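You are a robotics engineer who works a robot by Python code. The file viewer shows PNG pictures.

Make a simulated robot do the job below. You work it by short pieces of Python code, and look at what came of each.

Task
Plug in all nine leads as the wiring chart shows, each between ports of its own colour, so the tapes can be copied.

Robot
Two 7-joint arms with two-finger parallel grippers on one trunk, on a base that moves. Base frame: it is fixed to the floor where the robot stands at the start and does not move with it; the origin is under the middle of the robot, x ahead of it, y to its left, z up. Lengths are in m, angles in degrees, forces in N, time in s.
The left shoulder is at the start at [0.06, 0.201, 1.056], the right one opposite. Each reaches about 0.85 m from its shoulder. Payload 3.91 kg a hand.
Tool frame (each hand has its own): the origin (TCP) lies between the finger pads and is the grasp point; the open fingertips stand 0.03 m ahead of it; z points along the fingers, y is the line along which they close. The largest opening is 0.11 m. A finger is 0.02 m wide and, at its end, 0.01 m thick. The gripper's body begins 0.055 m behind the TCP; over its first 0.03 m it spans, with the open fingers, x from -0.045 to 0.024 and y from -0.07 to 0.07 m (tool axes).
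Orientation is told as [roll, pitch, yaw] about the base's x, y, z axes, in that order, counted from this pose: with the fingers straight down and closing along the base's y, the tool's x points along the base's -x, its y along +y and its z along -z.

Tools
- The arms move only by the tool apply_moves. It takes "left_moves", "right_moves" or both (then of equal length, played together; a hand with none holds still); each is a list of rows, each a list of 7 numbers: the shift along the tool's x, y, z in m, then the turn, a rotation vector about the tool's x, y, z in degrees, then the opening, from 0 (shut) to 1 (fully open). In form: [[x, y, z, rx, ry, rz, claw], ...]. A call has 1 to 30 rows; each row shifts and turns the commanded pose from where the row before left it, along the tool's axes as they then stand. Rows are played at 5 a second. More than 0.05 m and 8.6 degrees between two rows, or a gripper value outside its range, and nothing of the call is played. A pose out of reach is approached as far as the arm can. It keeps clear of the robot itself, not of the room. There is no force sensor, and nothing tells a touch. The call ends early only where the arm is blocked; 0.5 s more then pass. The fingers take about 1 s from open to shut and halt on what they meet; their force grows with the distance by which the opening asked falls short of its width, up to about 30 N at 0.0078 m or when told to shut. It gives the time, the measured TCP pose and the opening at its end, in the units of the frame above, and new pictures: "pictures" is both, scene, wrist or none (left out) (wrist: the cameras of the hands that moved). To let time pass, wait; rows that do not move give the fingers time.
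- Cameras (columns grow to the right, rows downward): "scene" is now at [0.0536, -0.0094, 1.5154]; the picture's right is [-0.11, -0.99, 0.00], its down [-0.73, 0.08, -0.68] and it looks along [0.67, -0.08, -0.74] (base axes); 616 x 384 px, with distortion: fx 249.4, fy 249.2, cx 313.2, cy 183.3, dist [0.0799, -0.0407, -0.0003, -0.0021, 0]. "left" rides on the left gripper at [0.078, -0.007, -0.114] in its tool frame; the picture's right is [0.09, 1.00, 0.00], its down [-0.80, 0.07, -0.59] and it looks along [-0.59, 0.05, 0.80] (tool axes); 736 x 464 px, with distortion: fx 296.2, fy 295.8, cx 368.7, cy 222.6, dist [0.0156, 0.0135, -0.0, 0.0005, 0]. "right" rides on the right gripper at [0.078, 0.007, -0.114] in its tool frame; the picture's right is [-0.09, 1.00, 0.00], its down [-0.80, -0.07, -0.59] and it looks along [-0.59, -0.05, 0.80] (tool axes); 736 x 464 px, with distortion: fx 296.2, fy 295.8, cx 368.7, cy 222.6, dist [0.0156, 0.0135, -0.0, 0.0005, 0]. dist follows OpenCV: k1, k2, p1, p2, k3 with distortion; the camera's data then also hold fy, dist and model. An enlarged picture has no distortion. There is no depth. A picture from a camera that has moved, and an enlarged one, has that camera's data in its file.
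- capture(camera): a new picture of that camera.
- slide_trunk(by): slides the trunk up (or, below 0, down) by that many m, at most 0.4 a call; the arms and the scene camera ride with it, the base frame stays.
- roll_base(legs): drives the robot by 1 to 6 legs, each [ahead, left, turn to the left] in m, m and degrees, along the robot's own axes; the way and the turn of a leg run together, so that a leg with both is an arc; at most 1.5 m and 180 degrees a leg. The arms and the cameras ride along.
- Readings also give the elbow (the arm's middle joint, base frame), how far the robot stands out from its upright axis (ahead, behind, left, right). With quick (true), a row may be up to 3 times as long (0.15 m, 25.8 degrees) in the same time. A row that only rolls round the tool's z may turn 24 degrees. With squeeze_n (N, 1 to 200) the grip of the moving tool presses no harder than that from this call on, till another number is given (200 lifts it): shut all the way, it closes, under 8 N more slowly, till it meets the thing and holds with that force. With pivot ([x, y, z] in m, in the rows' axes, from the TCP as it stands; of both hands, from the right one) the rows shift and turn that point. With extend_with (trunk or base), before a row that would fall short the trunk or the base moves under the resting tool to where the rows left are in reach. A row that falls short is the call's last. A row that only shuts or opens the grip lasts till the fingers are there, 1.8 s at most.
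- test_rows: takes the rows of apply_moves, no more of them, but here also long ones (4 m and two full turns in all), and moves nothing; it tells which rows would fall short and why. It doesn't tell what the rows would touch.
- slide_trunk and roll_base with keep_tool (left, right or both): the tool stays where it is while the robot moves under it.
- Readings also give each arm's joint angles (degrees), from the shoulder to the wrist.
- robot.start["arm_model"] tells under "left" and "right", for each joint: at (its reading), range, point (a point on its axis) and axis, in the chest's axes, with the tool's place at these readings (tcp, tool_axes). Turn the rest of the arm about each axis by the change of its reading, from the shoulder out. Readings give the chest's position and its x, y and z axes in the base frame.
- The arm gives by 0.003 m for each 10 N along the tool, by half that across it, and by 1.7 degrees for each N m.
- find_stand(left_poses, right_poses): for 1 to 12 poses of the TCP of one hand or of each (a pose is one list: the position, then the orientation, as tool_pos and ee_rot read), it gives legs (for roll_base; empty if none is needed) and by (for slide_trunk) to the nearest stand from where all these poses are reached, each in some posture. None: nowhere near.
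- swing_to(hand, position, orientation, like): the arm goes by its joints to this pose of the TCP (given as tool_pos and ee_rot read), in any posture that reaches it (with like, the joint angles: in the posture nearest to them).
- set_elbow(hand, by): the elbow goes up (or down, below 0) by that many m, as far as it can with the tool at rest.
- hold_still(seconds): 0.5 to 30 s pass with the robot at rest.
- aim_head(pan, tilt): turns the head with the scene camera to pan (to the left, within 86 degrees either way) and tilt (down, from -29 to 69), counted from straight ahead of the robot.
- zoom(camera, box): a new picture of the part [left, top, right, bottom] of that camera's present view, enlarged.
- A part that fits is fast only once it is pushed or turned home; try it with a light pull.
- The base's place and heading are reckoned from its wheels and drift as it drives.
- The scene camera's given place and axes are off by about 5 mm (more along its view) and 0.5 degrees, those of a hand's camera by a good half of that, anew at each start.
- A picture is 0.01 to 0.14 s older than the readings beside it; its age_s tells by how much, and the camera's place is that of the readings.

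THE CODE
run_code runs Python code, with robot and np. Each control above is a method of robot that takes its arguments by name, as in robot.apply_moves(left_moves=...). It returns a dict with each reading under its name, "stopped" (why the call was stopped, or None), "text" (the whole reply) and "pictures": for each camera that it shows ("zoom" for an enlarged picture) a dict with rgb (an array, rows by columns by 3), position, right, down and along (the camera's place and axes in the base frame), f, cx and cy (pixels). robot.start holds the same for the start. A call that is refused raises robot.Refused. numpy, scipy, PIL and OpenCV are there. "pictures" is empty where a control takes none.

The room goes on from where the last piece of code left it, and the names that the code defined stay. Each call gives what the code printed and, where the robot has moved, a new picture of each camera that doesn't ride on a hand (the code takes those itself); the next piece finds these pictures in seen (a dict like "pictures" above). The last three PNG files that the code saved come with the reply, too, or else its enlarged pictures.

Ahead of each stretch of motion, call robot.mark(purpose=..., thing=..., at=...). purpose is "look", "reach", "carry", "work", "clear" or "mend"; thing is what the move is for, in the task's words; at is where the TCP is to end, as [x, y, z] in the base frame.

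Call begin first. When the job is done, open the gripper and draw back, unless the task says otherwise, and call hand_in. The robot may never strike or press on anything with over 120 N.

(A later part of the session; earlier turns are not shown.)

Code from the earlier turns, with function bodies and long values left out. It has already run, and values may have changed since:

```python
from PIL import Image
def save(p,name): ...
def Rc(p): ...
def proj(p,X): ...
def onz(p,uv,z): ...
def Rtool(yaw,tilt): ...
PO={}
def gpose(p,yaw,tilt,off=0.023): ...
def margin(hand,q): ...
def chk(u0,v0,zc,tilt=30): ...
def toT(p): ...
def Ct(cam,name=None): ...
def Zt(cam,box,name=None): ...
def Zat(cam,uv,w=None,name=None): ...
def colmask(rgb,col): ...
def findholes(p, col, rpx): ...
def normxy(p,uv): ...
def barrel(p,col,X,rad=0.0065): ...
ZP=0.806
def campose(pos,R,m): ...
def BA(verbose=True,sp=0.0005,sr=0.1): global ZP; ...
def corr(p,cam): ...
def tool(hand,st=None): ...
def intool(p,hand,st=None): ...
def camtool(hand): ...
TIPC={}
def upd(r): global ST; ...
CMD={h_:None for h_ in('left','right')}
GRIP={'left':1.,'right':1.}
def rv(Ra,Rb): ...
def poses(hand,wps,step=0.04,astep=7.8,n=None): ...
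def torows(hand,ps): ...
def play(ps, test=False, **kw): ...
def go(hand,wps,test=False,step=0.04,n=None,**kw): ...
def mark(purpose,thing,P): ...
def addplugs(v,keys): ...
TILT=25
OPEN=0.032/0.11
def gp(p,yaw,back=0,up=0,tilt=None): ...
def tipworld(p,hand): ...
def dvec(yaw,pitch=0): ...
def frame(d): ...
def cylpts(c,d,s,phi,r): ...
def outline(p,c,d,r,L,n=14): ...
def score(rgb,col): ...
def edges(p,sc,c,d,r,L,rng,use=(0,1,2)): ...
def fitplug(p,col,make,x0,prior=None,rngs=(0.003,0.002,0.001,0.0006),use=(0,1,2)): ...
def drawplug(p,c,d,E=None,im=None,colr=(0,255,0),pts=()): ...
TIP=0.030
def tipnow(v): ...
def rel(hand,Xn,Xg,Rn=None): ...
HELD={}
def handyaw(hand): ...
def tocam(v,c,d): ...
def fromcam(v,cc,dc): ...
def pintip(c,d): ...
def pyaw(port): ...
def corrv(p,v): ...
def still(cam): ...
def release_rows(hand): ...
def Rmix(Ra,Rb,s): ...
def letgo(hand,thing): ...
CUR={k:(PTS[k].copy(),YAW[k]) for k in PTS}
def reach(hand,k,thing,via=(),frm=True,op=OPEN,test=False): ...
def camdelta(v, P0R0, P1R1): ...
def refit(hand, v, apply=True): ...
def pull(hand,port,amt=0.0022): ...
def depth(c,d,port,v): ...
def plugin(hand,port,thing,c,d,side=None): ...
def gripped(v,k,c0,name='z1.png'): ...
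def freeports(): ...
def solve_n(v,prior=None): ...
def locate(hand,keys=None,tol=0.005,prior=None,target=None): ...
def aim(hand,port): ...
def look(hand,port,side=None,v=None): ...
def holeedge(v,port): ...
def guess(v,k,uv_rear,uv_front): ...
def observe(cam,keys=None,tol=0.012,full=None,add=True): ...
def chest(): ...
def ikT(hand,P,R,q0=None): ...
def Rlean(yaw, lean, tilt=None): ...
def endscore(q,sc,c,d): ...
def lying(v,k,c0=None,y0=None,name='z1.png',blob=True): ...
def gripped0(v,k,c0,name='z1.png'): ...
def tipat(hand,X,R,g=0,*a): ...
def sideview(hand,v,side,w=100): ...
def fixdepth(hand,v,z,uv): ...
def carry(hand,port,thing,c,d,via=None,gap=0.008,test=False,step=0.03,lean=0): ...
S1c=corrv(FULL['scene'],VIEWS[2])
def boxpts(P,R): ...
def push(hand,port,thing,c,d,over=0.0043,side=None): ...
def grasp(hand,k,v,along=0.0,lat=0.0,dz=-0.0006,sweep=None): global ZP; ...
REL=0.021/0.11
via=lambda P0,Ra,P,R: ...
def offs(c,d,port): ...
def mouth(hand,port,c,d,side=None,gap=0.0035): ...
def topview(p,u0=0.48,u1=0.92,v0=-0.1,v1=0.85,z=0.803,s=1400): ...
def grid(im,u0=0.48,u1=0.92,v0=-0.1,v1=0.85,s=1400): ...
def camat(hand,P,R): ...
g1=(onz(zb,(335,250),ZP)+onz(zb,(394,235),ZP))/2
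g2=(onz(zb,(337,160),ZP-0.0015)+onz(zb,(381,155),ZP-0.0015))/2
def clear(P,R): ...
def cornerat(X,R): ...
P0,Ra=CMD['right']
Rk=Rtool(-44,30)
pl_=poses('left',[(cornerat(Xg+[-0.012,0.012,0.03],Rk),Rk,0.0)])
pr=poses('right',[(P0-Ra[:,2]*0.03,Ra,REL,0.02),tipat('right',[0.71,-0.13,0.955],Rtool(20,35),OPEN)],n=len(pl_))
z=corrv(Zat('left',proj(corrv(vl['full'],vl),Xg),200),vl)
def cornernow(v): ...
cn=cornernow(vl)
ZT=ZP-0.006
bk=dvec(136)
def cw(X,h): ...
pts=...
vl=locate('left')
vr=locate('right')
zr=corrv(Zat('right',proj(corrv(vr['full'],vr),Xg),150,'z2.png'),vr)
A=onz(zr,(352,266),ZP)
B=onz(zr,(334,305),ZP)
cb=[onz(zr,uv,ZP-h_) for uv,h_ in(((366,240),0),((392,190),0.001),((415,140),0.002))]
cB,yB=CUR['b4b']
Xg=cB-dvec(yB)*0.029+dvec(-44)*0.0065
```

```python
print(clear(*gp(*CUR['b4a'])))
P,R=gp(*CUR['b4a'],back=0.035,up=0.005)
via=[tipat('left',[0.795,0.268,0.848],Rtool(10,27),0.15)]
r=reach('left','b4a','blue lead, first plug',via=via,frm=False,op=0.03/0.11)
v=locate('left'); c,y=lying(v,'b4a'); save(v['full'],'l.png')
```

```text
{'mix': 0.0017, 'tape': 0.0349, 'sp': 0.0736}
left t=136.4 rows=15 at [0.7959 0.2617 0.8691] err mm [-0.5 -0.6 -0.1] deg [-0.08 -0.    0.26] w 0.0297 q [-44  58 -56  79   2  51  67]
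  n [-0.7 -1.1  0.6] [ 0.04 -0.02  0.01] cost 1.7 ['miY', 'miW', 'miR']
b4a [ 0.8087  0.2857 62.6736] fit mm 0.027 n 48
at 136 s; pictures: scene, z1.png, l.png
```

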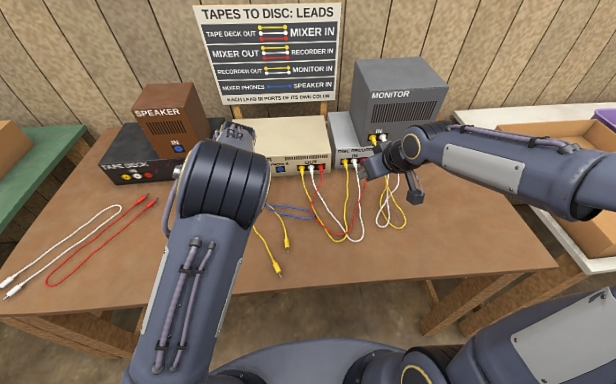

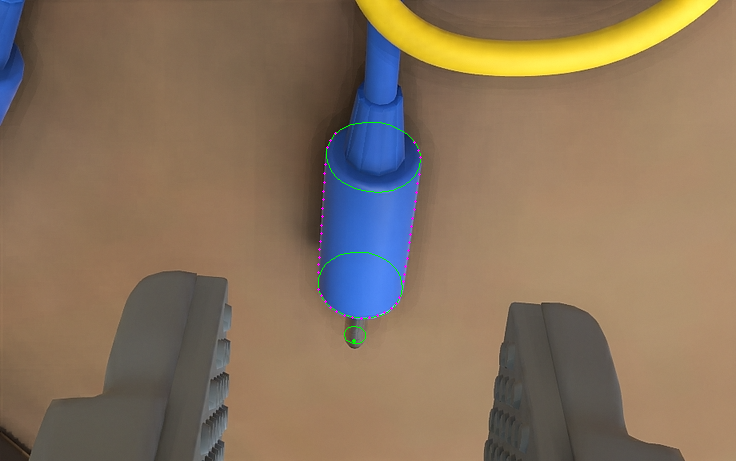

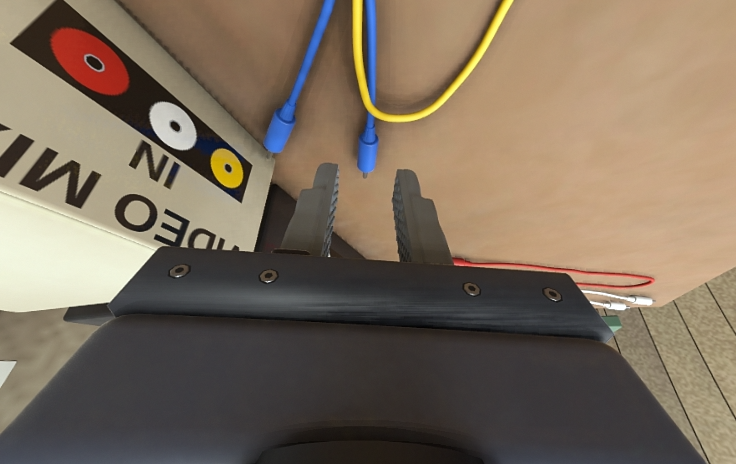

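```python
c,d=grasp('left','b4a',v)
port='ph'
via=lambda P0,Ra,P,R:[tipat('left',[0.808,0.28,0.85],Rtool(56,TILT),0,0.02),tipat('left',[0.805,0.20,0.875],Rtool(25,TILT)),tipat('left',[0.808,0.112,0.852],Rtool(2,TILT))]
carry('left',port,'blue lead to mixer PHONES',c,d,via=via,step=0.025)
vp=locate('left',target=port); vr=locate('right')
vp,c,d=look('left',port,v=vp,side=vr); refit('left',vp); Image.fromarray(np.hstack([vp['full']['rgb'],vr['full']['rgb']])).save('l.png')
```

```text
left t=137.6 rows=4 at [0.8026 0.2754 0.8327] err mm [-0.5 -0.2 -1. ] deg [ 0.15 -0.1  -0.11] w 0.0297 q [-40  61 -55  79   3  47  67]
  n [-1.6 -0.5 -0.4] [ 0.08 -0.16  0.24] cost 9.9 ['miY', 'miW']
b4a [ 0.8084  0.2858 62.7103] fit mm 0.04 n 48
  r_eff 6.095 farther by -0.23 n 28 plug rel tip [-0.7  0.2  0.4]
left t=138.6 rows=2 at [0.8014 0.2739 0.8328] err mm [-1.4 -1.5 -0.8] deg [ 0.05 -0.2  -0.11] w 0.011 q [-40  61 -55  80   3  47  67]
held b4a [0.8088 0.2868 0.8054] fit 0.048 20 rel tip (along,left,up) [0.8 0.  0.6]
  in grip, rel tip [0.5 0.  0.8]
left t=141.6 rows=13 at [0.8238 0.1056 0.8622] err mm [-0.6 -0.4 -0.4] deg [-0.04  0.2   0.35] w 0.011 q [-39  52 -30  79  -6  36  22]
  n [-0.3  0.1  0. ] [-0.02  0.01  0.02] cost 0.4 ['tR', 'miY', 'miW', 'miR', 'ph']
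  n [-0.6  1.  -1.6] [-0.07 -0.1  -0.02] cost 3.7 ['tiY', 'tY', 'tW', 'tR', 'miY', 'ph', 'roR']
pin-port (in,left,up) mm [-7.57 -0.58 -0.22] dir [-0.11 -0.27]
  in-grip change: up mm -0.15 pitch -0.6 left 0.07 fit 0.062 17
at 142 s; pictures: scene, z2.png, z1.png, l.png
```

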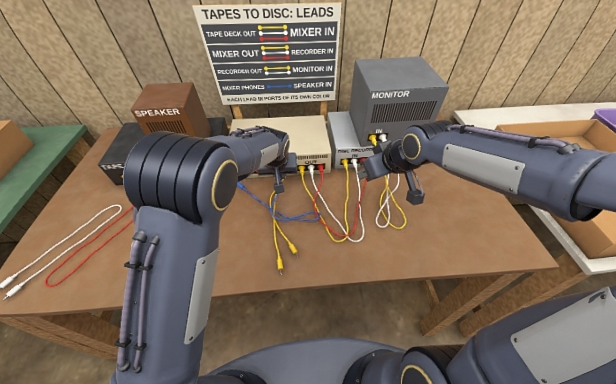

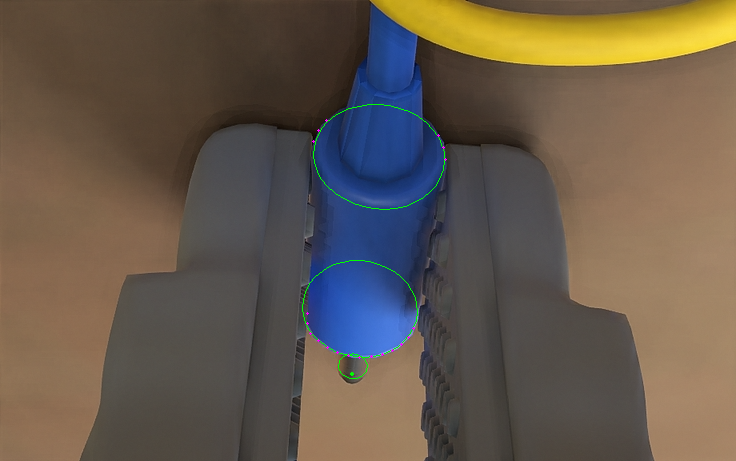

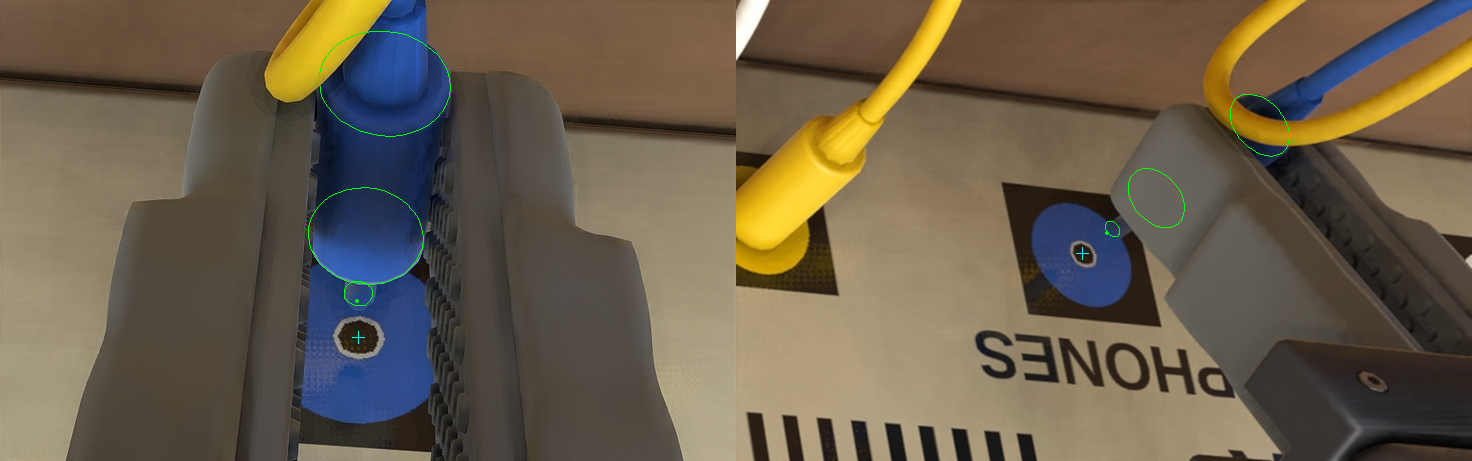

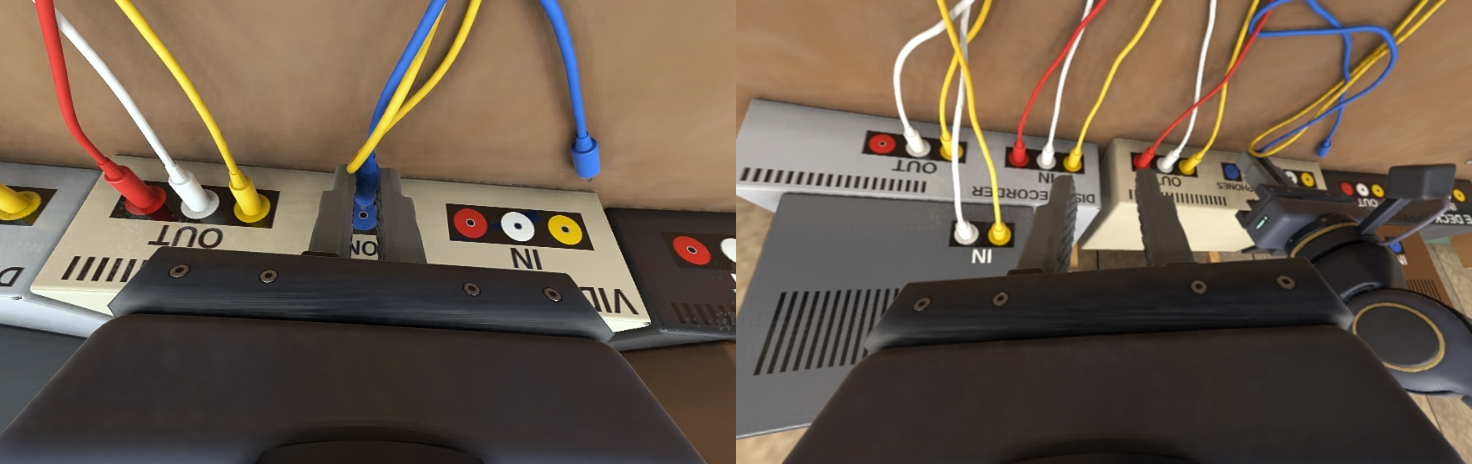

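```python
ok=plugin('left',port,'blue lead into mixer PHONES',c,d)
vs=locate('scene'); zs=corrv(Zt('scene',[225,165,345,290],'z2.png'),vs)
```

```text
left t=143.2 rows=7 at [0.8447 0.1045 0.8621] err mm [-4.9 -1.7 -0.7] deg [-0.12  0.9   0.17] w 0.011 q [-36  55 -28  72  -5  39  20]
  n [-0.2  0.5 -0.1] [-0.03  0.01  0.05] cost 0.6 ['tR', 'miY', 'miW', 'miR']
pin-port (in,left,up) mm [13.96 -0.03 -0.36] dir [-0.   -0.82]
  depth by the picture 13.44
left t=143.9 rows=2 at [0.8444 0.1046 0.8616] err mm [ 0.6 -1.8 -1.2] deg [-0.02 -0.1   0.17] w 0.011 q [-36  54 -29  74  -5  38  20]
  n [ 0.3  1.  -0.3] [-0.04  0.03  0.01] cost 1.0 ['miY', 'miW', 'miR']
pin-port (in,left,up) mm [13.86 -0.09 -0.08] dir [-0.08  0.04]
FAST {'w7b': 'riW', 'w7a': 'moW', 'y9a': 'roY', 'w8a': 'roW', 'w8b': 'monW', 'y6b': 'moY', 'y6a': 'riY', 'r3b': 'riR', 'r3a': 'moR', 'y9b': 'monY', 'b4a': 'ph'}
  n [-0. -0. -0.] [ 0.   -0.01  0.  ] cost 0.0 ['tiY']
at 144 s; pictures: scene, z1.png, z2.png
```

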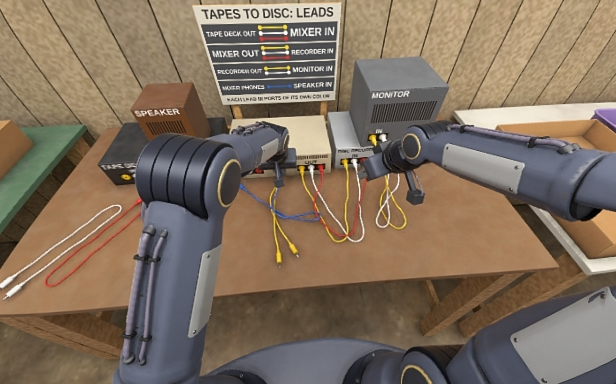

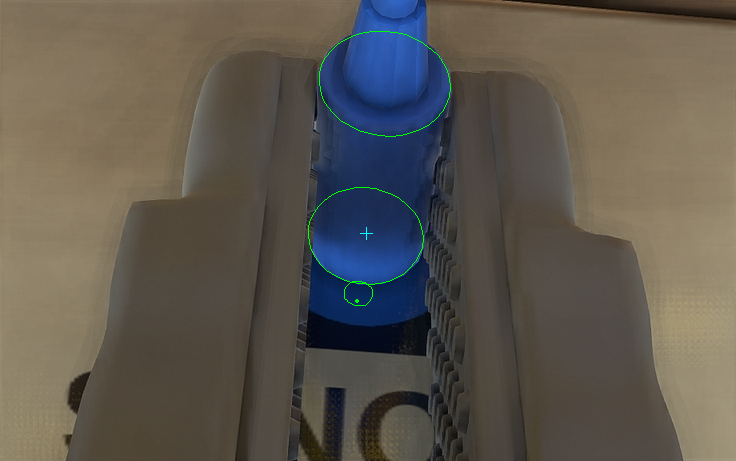

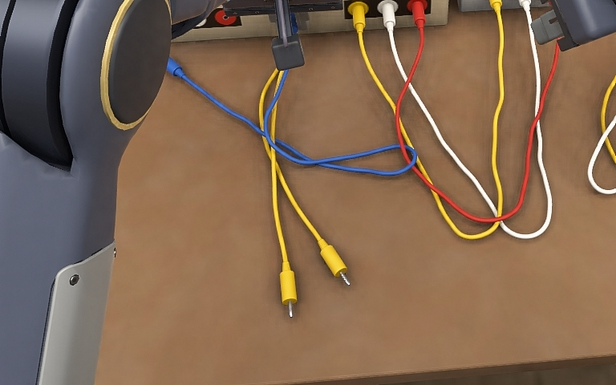

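```python
Zat('scene',(279,202),75,'z1.png')
Zt('right',[480,0,700,170],'z2.png')
Zt('left',[300,0,640,214],'z3.png')
```

```text
at 144 s; pictures: z1.png, z2.png, z3.png
```

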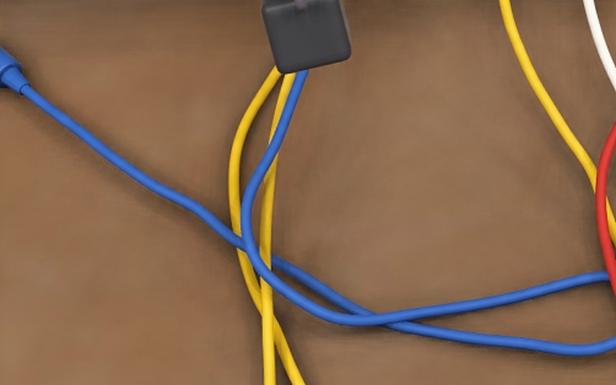

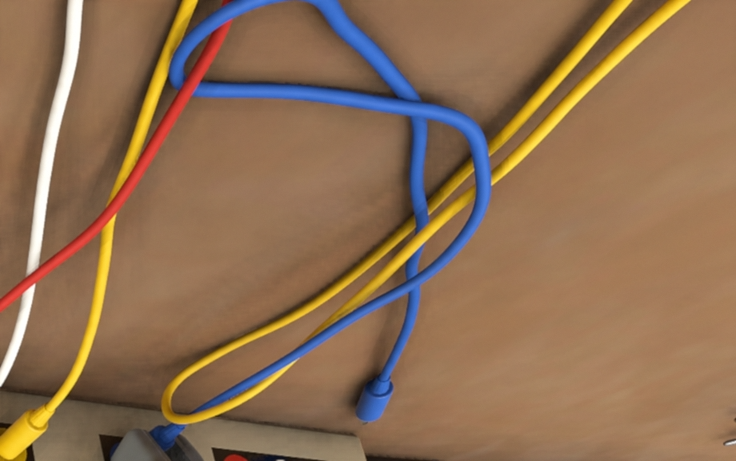

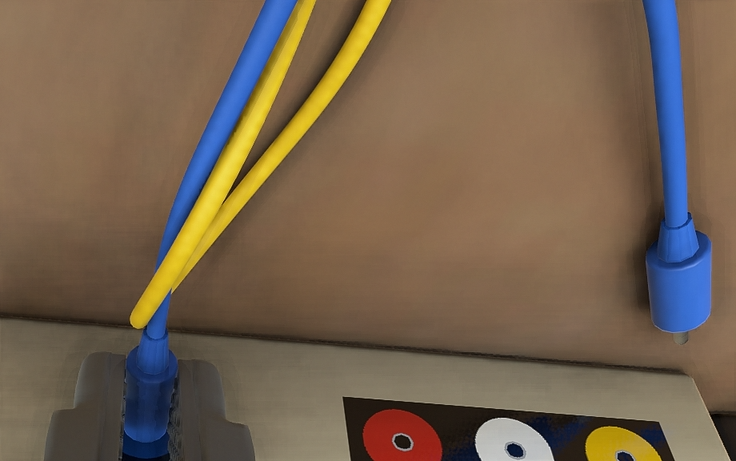

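```python
from scipy.sparse.csgraph import dijkstra
from scipy.sparse import coo_matrix
kw=dict(u0=0.48,u1=0.92,v0=0.0,v1=0.85,s=1600)
tv=topview(S1c,**kw); grid(tv.copy(),**kw).save('z1.png')
vs=locate('scene'); vr=locate('right'); zs=corrv(Zt('scene',[225,165,345,290]),vs); kw2=dict(v0=-0.1,v1=0.35,s=1700)
grid(np.hstack([topview(zs,**kw2),topview(corrv(vr['full'],vr),**kw2)]),**kw2).save('z2.png')
vl=locate('left'); guess(vl,'b4b',(582,143),(588,170)); lying(vl,'b4b',name=None)
```

```text
n [-0. -0. -0.] [ 0.   -0.01  0.  ] cost 0.0 ['tiY']
  n [-0.2  0.3 -0.6] [-0.01 -0.04 -0.05] cost 1.2 ['tiY', 'tiW', 'tiR', 'tR', 'miY', 'miW', 'miR', 'roR', 'sp']
  n [ 0.3  1.  -0.3] [-0.04  0.03  0.01] cost 1.0 ['miY', 'miW', 'miR']
b4b [ 0.8355  0.2367 40.3365] fit mm 0.057 n 48
at 144 s; pictures: z1.png, z2.png
```

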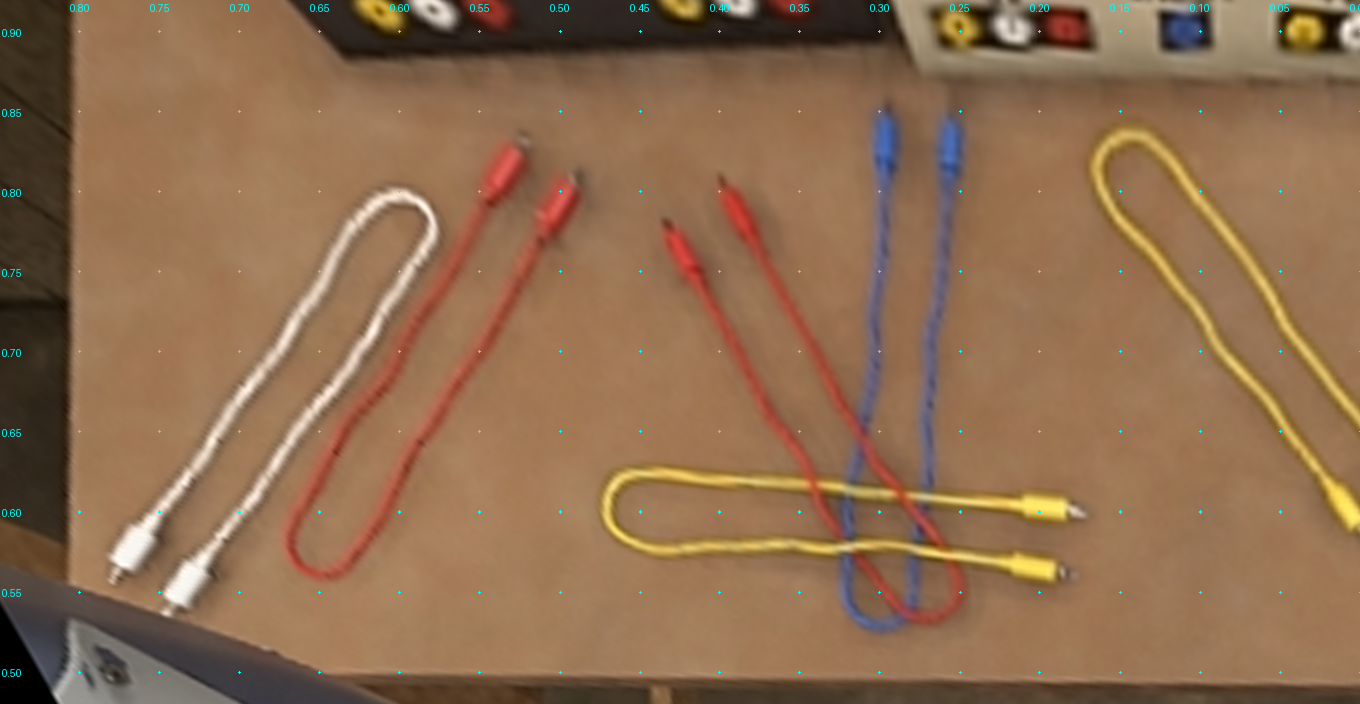

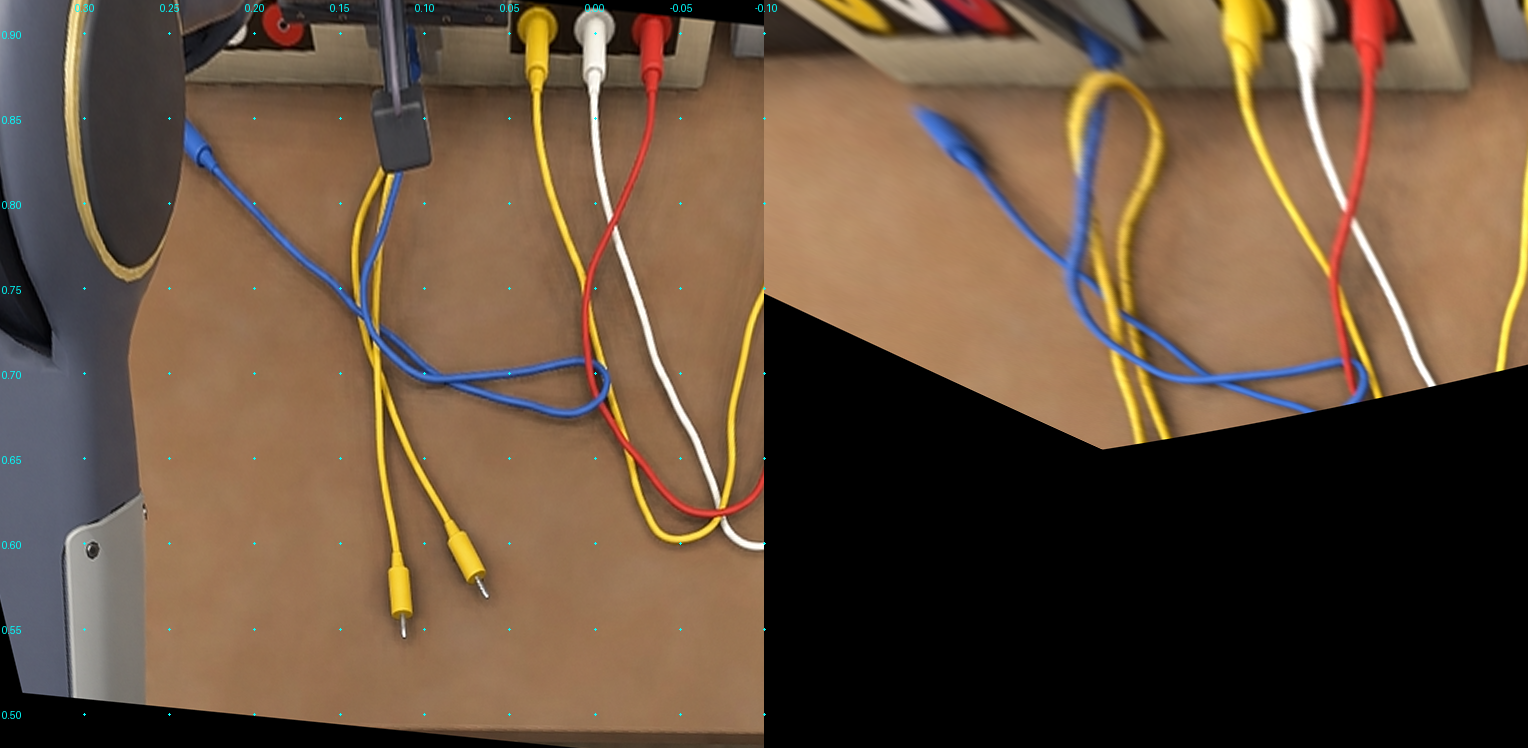

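```python
X=np.array([0.735,0.135,0.804])
a_=Zat('scene',proj(corrv(vs['full'],vs),X),36); b_=Zat('right',proj(corrv(vr['full'],vr),X),80)
Image.fromarray(np.hstack([a_['rgb'][:380],b_['rgb'][40:420]])).save('z1.png')
```

```text
at 144 s; pictures: z1.png
```

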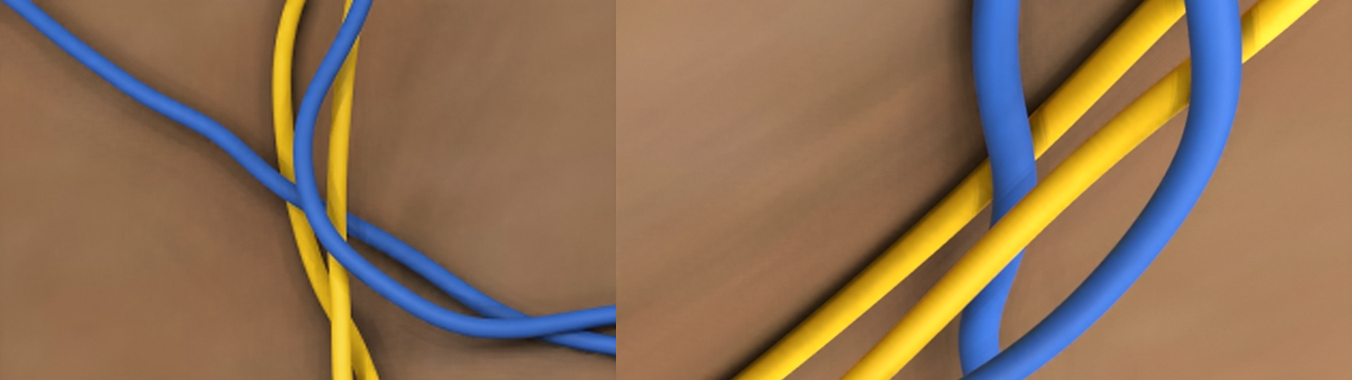

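```python
letgo('left','blue lead at mixer PHONES')
print(clear(*gp(*CUR['b4b'])))
via=[tipat('left',[0.825,0.175,0.872],Rtool(22,TILT),OPEN)]
r=reach('left','b4b','blue lead, second plug',via=via,op=0.03/0.11)
v=locate('left'); c,y=lying(v,'b4b'); save(v['full'],'l.png')
```

```text
left t=144.9 rows=1 at [0.8423 0.1052 0.8623] err mm [-1.4 -1.1 -0.5] deg [ 0.39 -0.1  -0.01] w 0.0213 q [-36  54 -28  74  -5  37  20]
{'mix': 0.0, 'tape': 0.0698, 'sp': 0.0972}
left t=147.5 rows=8 at [0.8153 0.2187 0.8668] err mm [ 0.7 -0.2 -2.4] deg [ 0.23  0.1  -0.15] w 0.0305 q [-43  55 -49  80   0  44  51]
  n [-1.   0.4 -0.3] [-0.01 -0.04 -0.01] cost 1.0 ['miR']
b4b [ 0.8353  0.2375 40.439 ] fit mm 0.049 n 48
at 148 s; pictures: scene, z1.png, l.png
```

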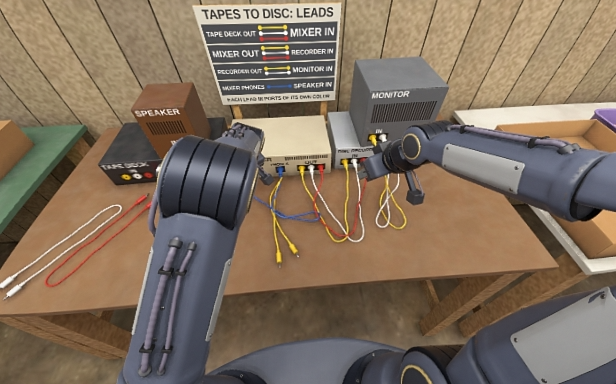

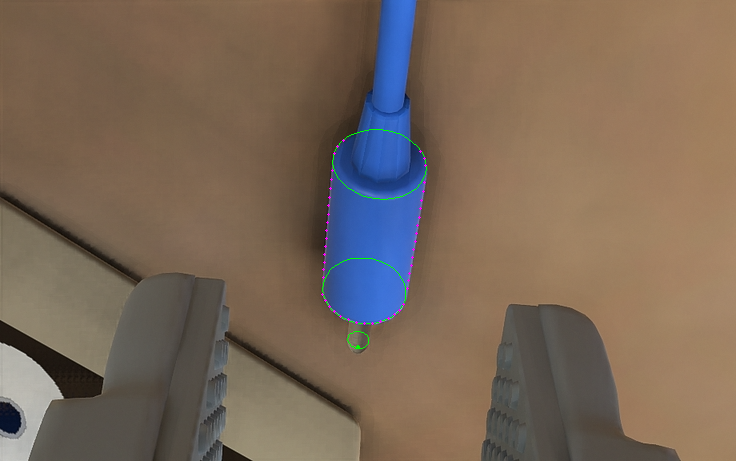

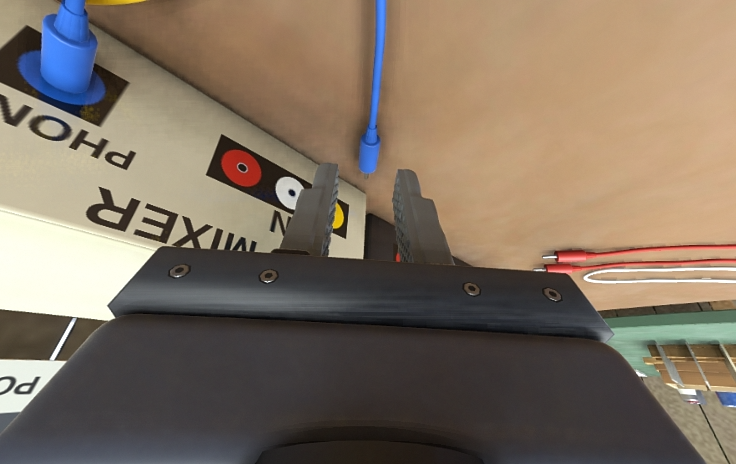

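```python
Rg=Rtool(33,33); Xt=c+[0,0,0.0005]-dvec(y)*0.002
P,R=rel('left',tipnow(v),Xt,Rg); print(clear(P,R))
mark('mend','blue plug out of the yellow lead\'s way',P)
assert clear(P,R)['mix']>0.003
g=GRIP['left']
play({'left':poses('left',[(P,R,g)],step=0.02)+[(P,R,g*0.8),(P,R,0.0)]})
vl=still('left'); Zat('left',(368,180),150,'z1.png')
```

```text
{'mix': 0.0099, 'tape': 0.0842, 'sp': 0.1068}
left t=150.0 rows=6 at [0.8187 0.2276 0.8313] err mm [-0.6  0.2 -2. ] deg [ 0.2  0.1 -0. ] w 0.011 q [-44  58 -51  88  -4  26  50]
at 150 s; pictures: scene, z1.png
```

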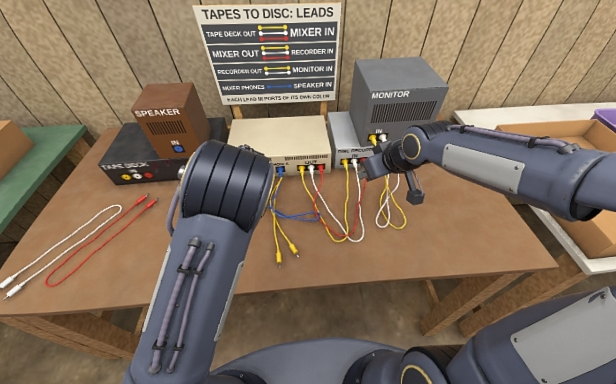

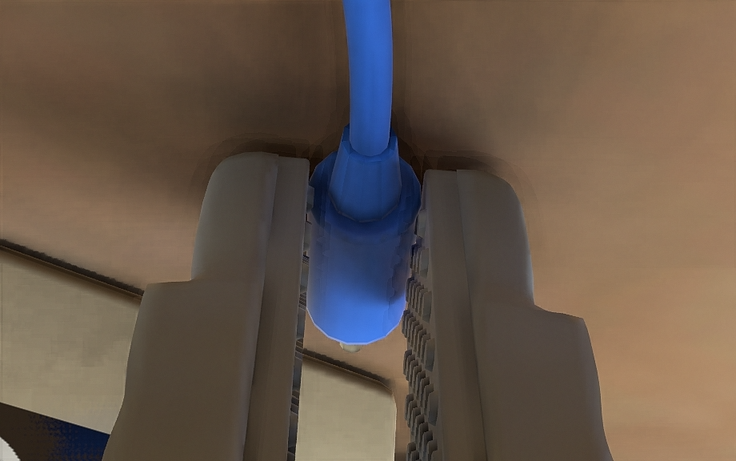

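```python
P0,Ra=CMD['left']; t0_=P0+Ra[:,2]*TIP; zt_=t0_[2]
Rp=Rtool(26,33)
w=[tipat('left',[0.832,0.255,zt_+0.012],Rmix(Ra,Rp,0.3),0),tipat('left',[0.838,0.312,zt_+0.012],Rp,0),tipat('left',[0.826,0.298,zt_+0.0005],Rp,0)]
mark('mend','blue plug out of the yellow lead\'s way',w[-1][0])
ps=poses('left',w,step=0.018); play({'left':ps+[(ps[-1][0],Rp,0.026/0.11)]})
vs=locate('scene'); guess(vs,'y5b',(278,252),(279,262)); lying(vs,'y5b',name=None); CUR['y5b']=(CUR['y5b'][0],CUR['y5b'][1]%360)
guess(vs,'y5a',(291,245),(296,253)); lying(vs,'y5a',name=None)
P0,Ra=CMD['left']
pl_=poses('left',[(P0-Ra[:,2]*0.03,Ra,GRIP['left'],0.02),tipat('left',[0.74,0.40,0.95],Rtool(-45,32),OPEN)])
c5,y5=CUR['y5b']; P,R=gp(c5,y5,back=0.035,up=0.005)
pr=poses('right',[tipat('right',[0.655,-0.03,0.92],Rtool(100,28),OPEN),(P,R,OPEN)])
print(ikT('right',P,R,[-40,60,-50,90,30,70,-140]))
play({'left':pl_,'right':pr},test=True)
```

```text
left t=152.1 rows=8 at [0.8101 0.2901 0.8322] err mm [-1.2 -0.7 -1.6] deg [ 0.05 -0.1  -0.08] w 0.026 q [-36  50 -46  94  -8  18  38]
  n [-0. -0. -0.] [ 0.01 -0.01  0.  ] cost 0.0 ['miW', 'miR']
y5b [   0.5766    0.1168 -169.1165] fit mm 0.131 n 44
y5a [   0.5904    0.0749 -152.5898] fit mm 0.096 n 44
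(array([ -22.3982,   56.0792,   21.6255,   75.767 ,  -19.0448,   86.618 , -138.1845]), np.float64(9.813077866773594e-17), np.float64(4.497103516845148e-15))
24 every row is in reach
at 152 s; pictures: scene, 919_zoom.png, 920_zoom.png, 921_zoom.png
```

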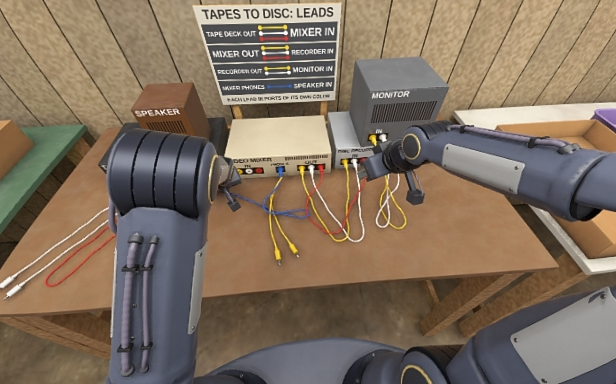

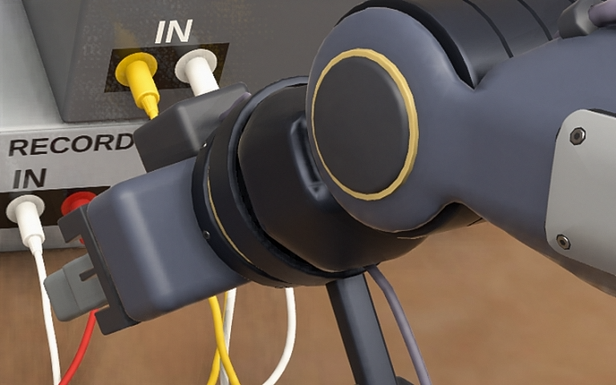

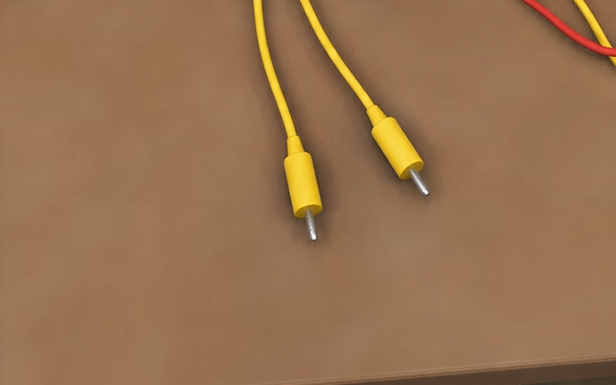

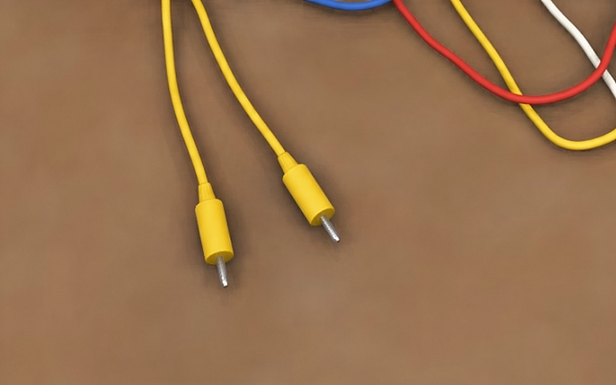

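```python
mark('reach','yellow lead, first plug',gp(c5,y5)[0])
play({'left':pl_,'right':pr})
v=locate('right'); c,y=lying(v,'y5b'); vl=locate('left'); Image.fromarray(np.hstack([vl['full']['rgb'],v['full']['rgb']])).save('l.png')
for lean in(0,-10,-15):
    R=Rlean(0,lean); print(lean,ikT('right',PO['miY']-np.array([0.008,0,0])-R[:,2]*TIP,R))
```

```text
left t=158.1 rows=24 at [0.7284 0.4119 0.9741] err mm [-0.4  0.6 -1.3] deg [ 0.1 -0.2  0. ] w 0.0308 q [ 21  18   1  84  13  59 -75]
right t=158.1 rows=24 at [0.6025 0.1223 0.8686] err mm [-1.1  0.4 -0.6] deg [-0.41 -0.1  -0.02] w 0.0324 q [ -16   58   33   76  -27   89 -132]
  n [0. 0. 0.] [0. 0. 0.] cost 0.0 []
y5b [  0.5771   0.1181 190.6768] fit mm 0.04 n 48
  n [ 1.   0.7 -0.7] [0.02 0.05 0.11] cost 6.8 ['tiW', 'tiR', 'tY', 'tW', 'tR', 'miY', 'sp']
0 (array([-35.6498,  80.4861,   9.1961,  28.0916, -43.1622,  67.5734,  48.0805]), np.float64(2.9010883917888854e-16), np.float64(2.1077088856712218e-14))
-10 (array([-31.4534,  73.6295,  10.9323,  41.1799, -40.0486,  55.1759,  51.7852]), np.float64(2.220446049250313e-16), np.float64(3.229624627535772e-14))
-15 (array([-29.3542,  71.1255,  11.5611,  46.2202, -37.9658,  49.2194,  52.435 ]), np.float64(1.5011122659325205e-16), np.float64(1.7049214023425045e-14))
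at 158 s; pictures: scene, z1.png, l.png
```

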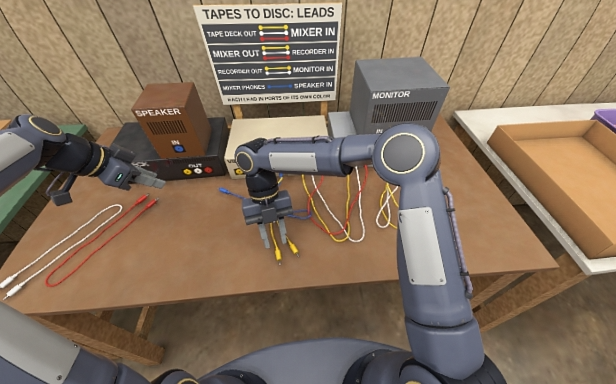

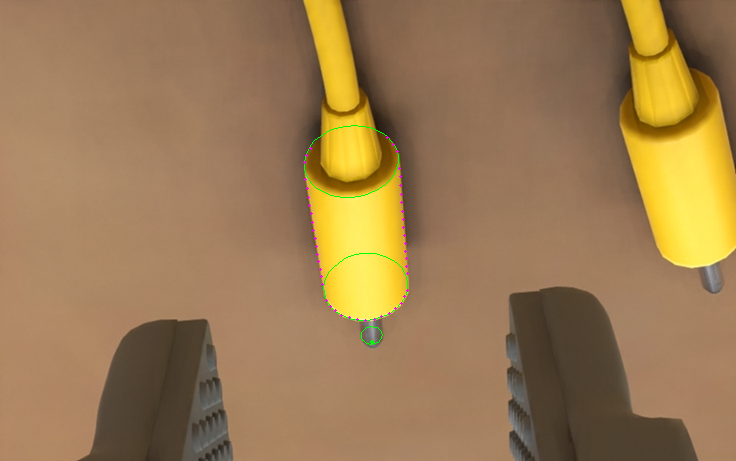

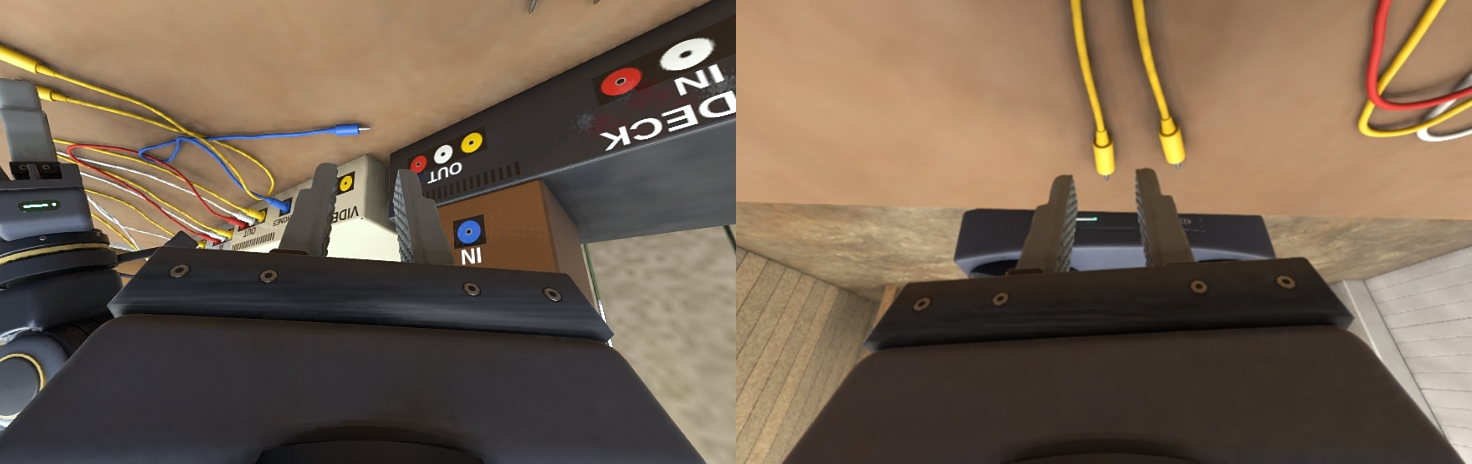

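```python
det=BA(False,sp=0.0008); print(PO['sp'],PO['tY'],ZP)
c,y=lying(v,'y5b')
c,d=grasp('right','y5b',v)
port='miY'
via=lambda P0,Ra,P,R:[tipat('right',[0.585,0.14,0.828],Rtool(175,TILT),0,0.02),tipat('right',[0.66,0.25,0.84],Rtool(112,TILT)),tipat('right',[0.76,0.252,0.86],Rlean(42,-5)),tipat('right',[0.81,0.239,0.846],Rlean(4,-10))]
carry('right',port,'',c,d,via=via,test=True,lean=-10)
carry('right',port,'yellow lead to mixer IN',c,d,via=via,lean=-10)
vp=locate('right',target=port); vl=locate('left')
vp,c,d=look('right',port,v=vp,side=vl); refit('right',vp); Image.fromarray(np.hstack([vl['full']['rgb'],vp['full']['rgb']])).save('l.png')
```

```text
[0.8872 0.395  0.9314] [0.8868 0.405  0.8364] 0.8072148845934713
y5b [  0.578    0.1183 190.7471] fit mm 0.04 n 48
right t=159.3 rows=4 at [0.5907 0.1202 0.833 ] err mm [-0.4  0.4 -1.5] deg [-0.46 -0.1  -0.14] w 0.0324 q [ -15   60   32   81  -28   83 -131]
  n [0.6 0.9 0.2] [-0.02 -0.09  0.07] cost 2.3 []
y5b [  0.5786   0.118  190.8498] fit mm 0.026 n 48
  r_eff 6.083 farther by 1.51 n 28 plug rel tip [0.6 0.3 0.1]
right t=160.5 rows=2 at [0.5891 0.1182 0.8337] err mm [-1.7 -1.3 -0.3] deg [ 0.2  -0.1   0.22] w 0.0111 q [ -15   60   32   82  -28   83 -131]
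held y5b [0.577  0.1178 0.8066] fit 0.065 20 rel tip (along,left,up) [ 0.9 -0.   0.6]
  in grip, rel tip [ 0.9 -0.   0.6]
28 every row is in reach
right t=166.4 rows=28 at [0.8236 0.2352 0.862 ] err mm [ 0.2 -1.3 -0.8] deg [ 0.25  0.06 -0.35] w 0.0111 q [-47  71 -25  52  -1  46  40]
  n [ 0.1 -0.2 -1. ] [ 0.04 -0.04 -0.08] cost 1.7 ['tY', 'tW', 'tR', 'miR', 'sp', 'miY']
  n [0.1 0.8 0.3] [-0.02  0.02  0.08] cost 1.4 ['tiW', 'tiR', 'tY', 'tW', 'tR', 'miY', 'sp']
pin-port (in,left,up) mm [-9.35 -0.29 -0.38] dir [-0.06 -0.31]
  in-grip change: up mm -0.22 pitch -0.7 left -0.04 fit 0.057 20
at 166 s; pictures: scene, z2.png, z1.png, l.png
```

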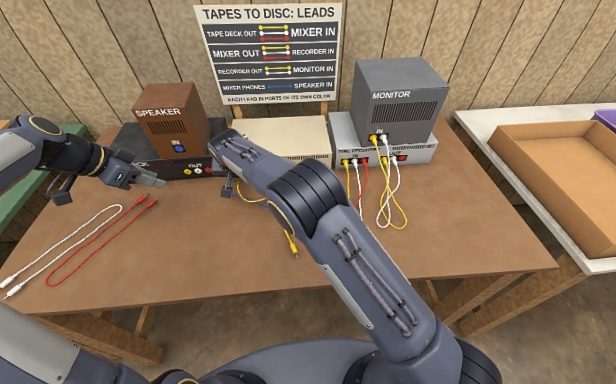

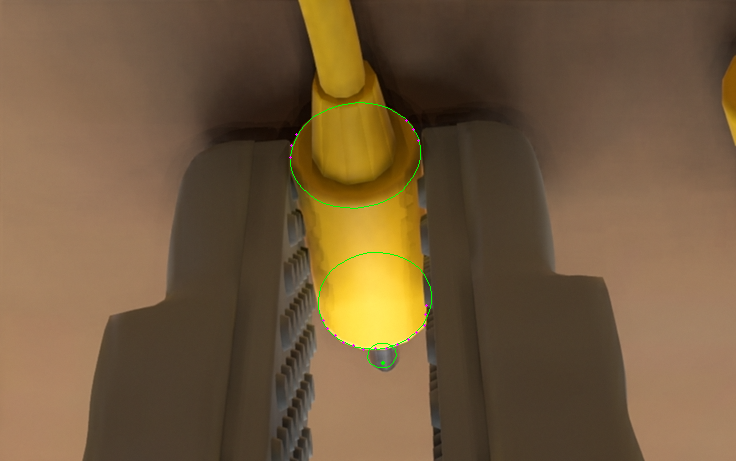

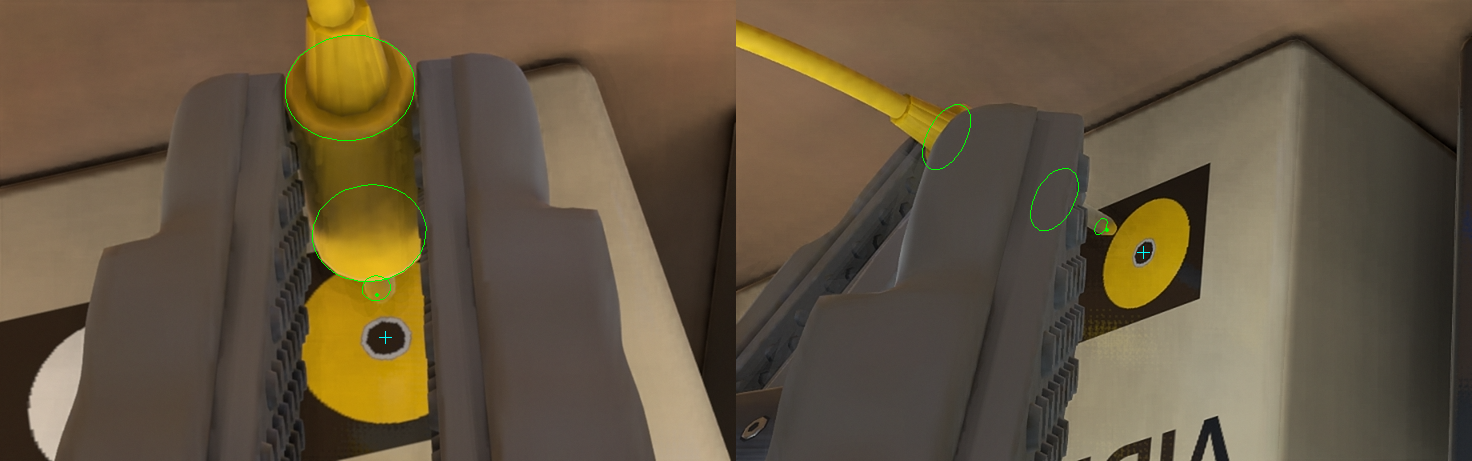

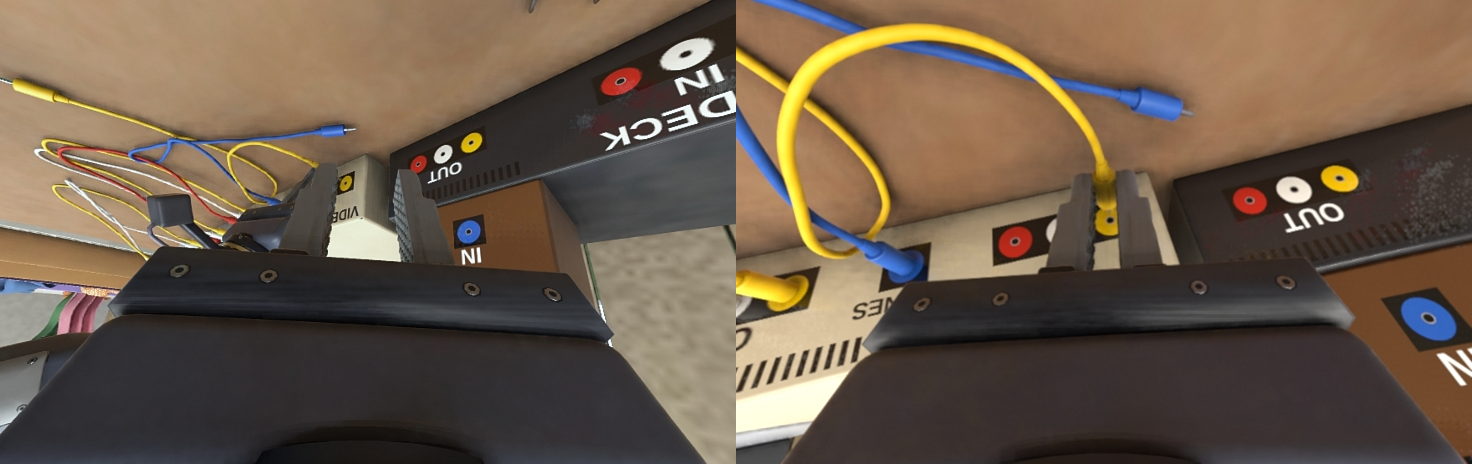

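```python
zs=sideview('right',vp,vl); fixdepth('right',vp,zs,(376.5,228.5))
c,d=fromcam(vp,*HELD['right']['cd']); print(offs(c,d,port))
ok=plugin('right',port,'yellow lead into mixer IN',c,d)
vs=locate('scene'); lying(vs,'y5a',name='z2.png')
```

```text
along the ray mm [1.4986] left over px [0.0486 0.1819]
[-0.0081 -0.0002 -0.0012]
right t=168.2 rows=7 at [0.8459 0.2361 0.8629] err mm [-3.3 -0.4 -1.2] deg [ 0.41  0.47 -0.37] w 0.0111 q [-44  74 -24  42   0  51  39]
  n [-0.1 -0.4  0.7] [ 0.01 -0.05 -0.03] cost 0.8 ['tY', 'tW', 'tR', 'miR']
pin-port (in,left,up) mm [14.47  0.08 -0.64] dir [-0.01 -0.7 ]
  depth by the picture 13.48
right t=169.0 rows=2 at [0.8456 0.236  0.8625] err mm [ 1.8 -0.6 -1.6] deg [ 0.04 -0.13 -0.39] w 0.0111 q [-44  74 -24  44  -1  50  39]
  n [0.5 0.4 0.1] [-0.03  0.01  0.02] cost 0.4 ['tY', 'tW', 'tR', 'miR']
pin-port (in,left,up) mm [14.44  0.09 -0.56] dir [-0.01 -0.21]
FAST {'w7b': 'riW', 'w7a': 'moW', 'y9a': 'roY', 'w8a': 'roW', 'w8b': 'monW', 'y6b': 'moY', 'y6a': 'riY', 'r3b': 'riR', 'r3a': 'moR', 'y9b': 'monY', 'b4a': 'ph', 'y5b': 'miY'}
  n [ 0. -0. -0.] [ 0.    0.01 -0.01] cost 0.0 ['tY', 'tW', 'tR', 'roR', 'sp']
y5a [   0.5903    0.0753 -160.7758] fit mm 0.104 n 44
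at 169 s; pictures: scene, z1.png, z2.png
```

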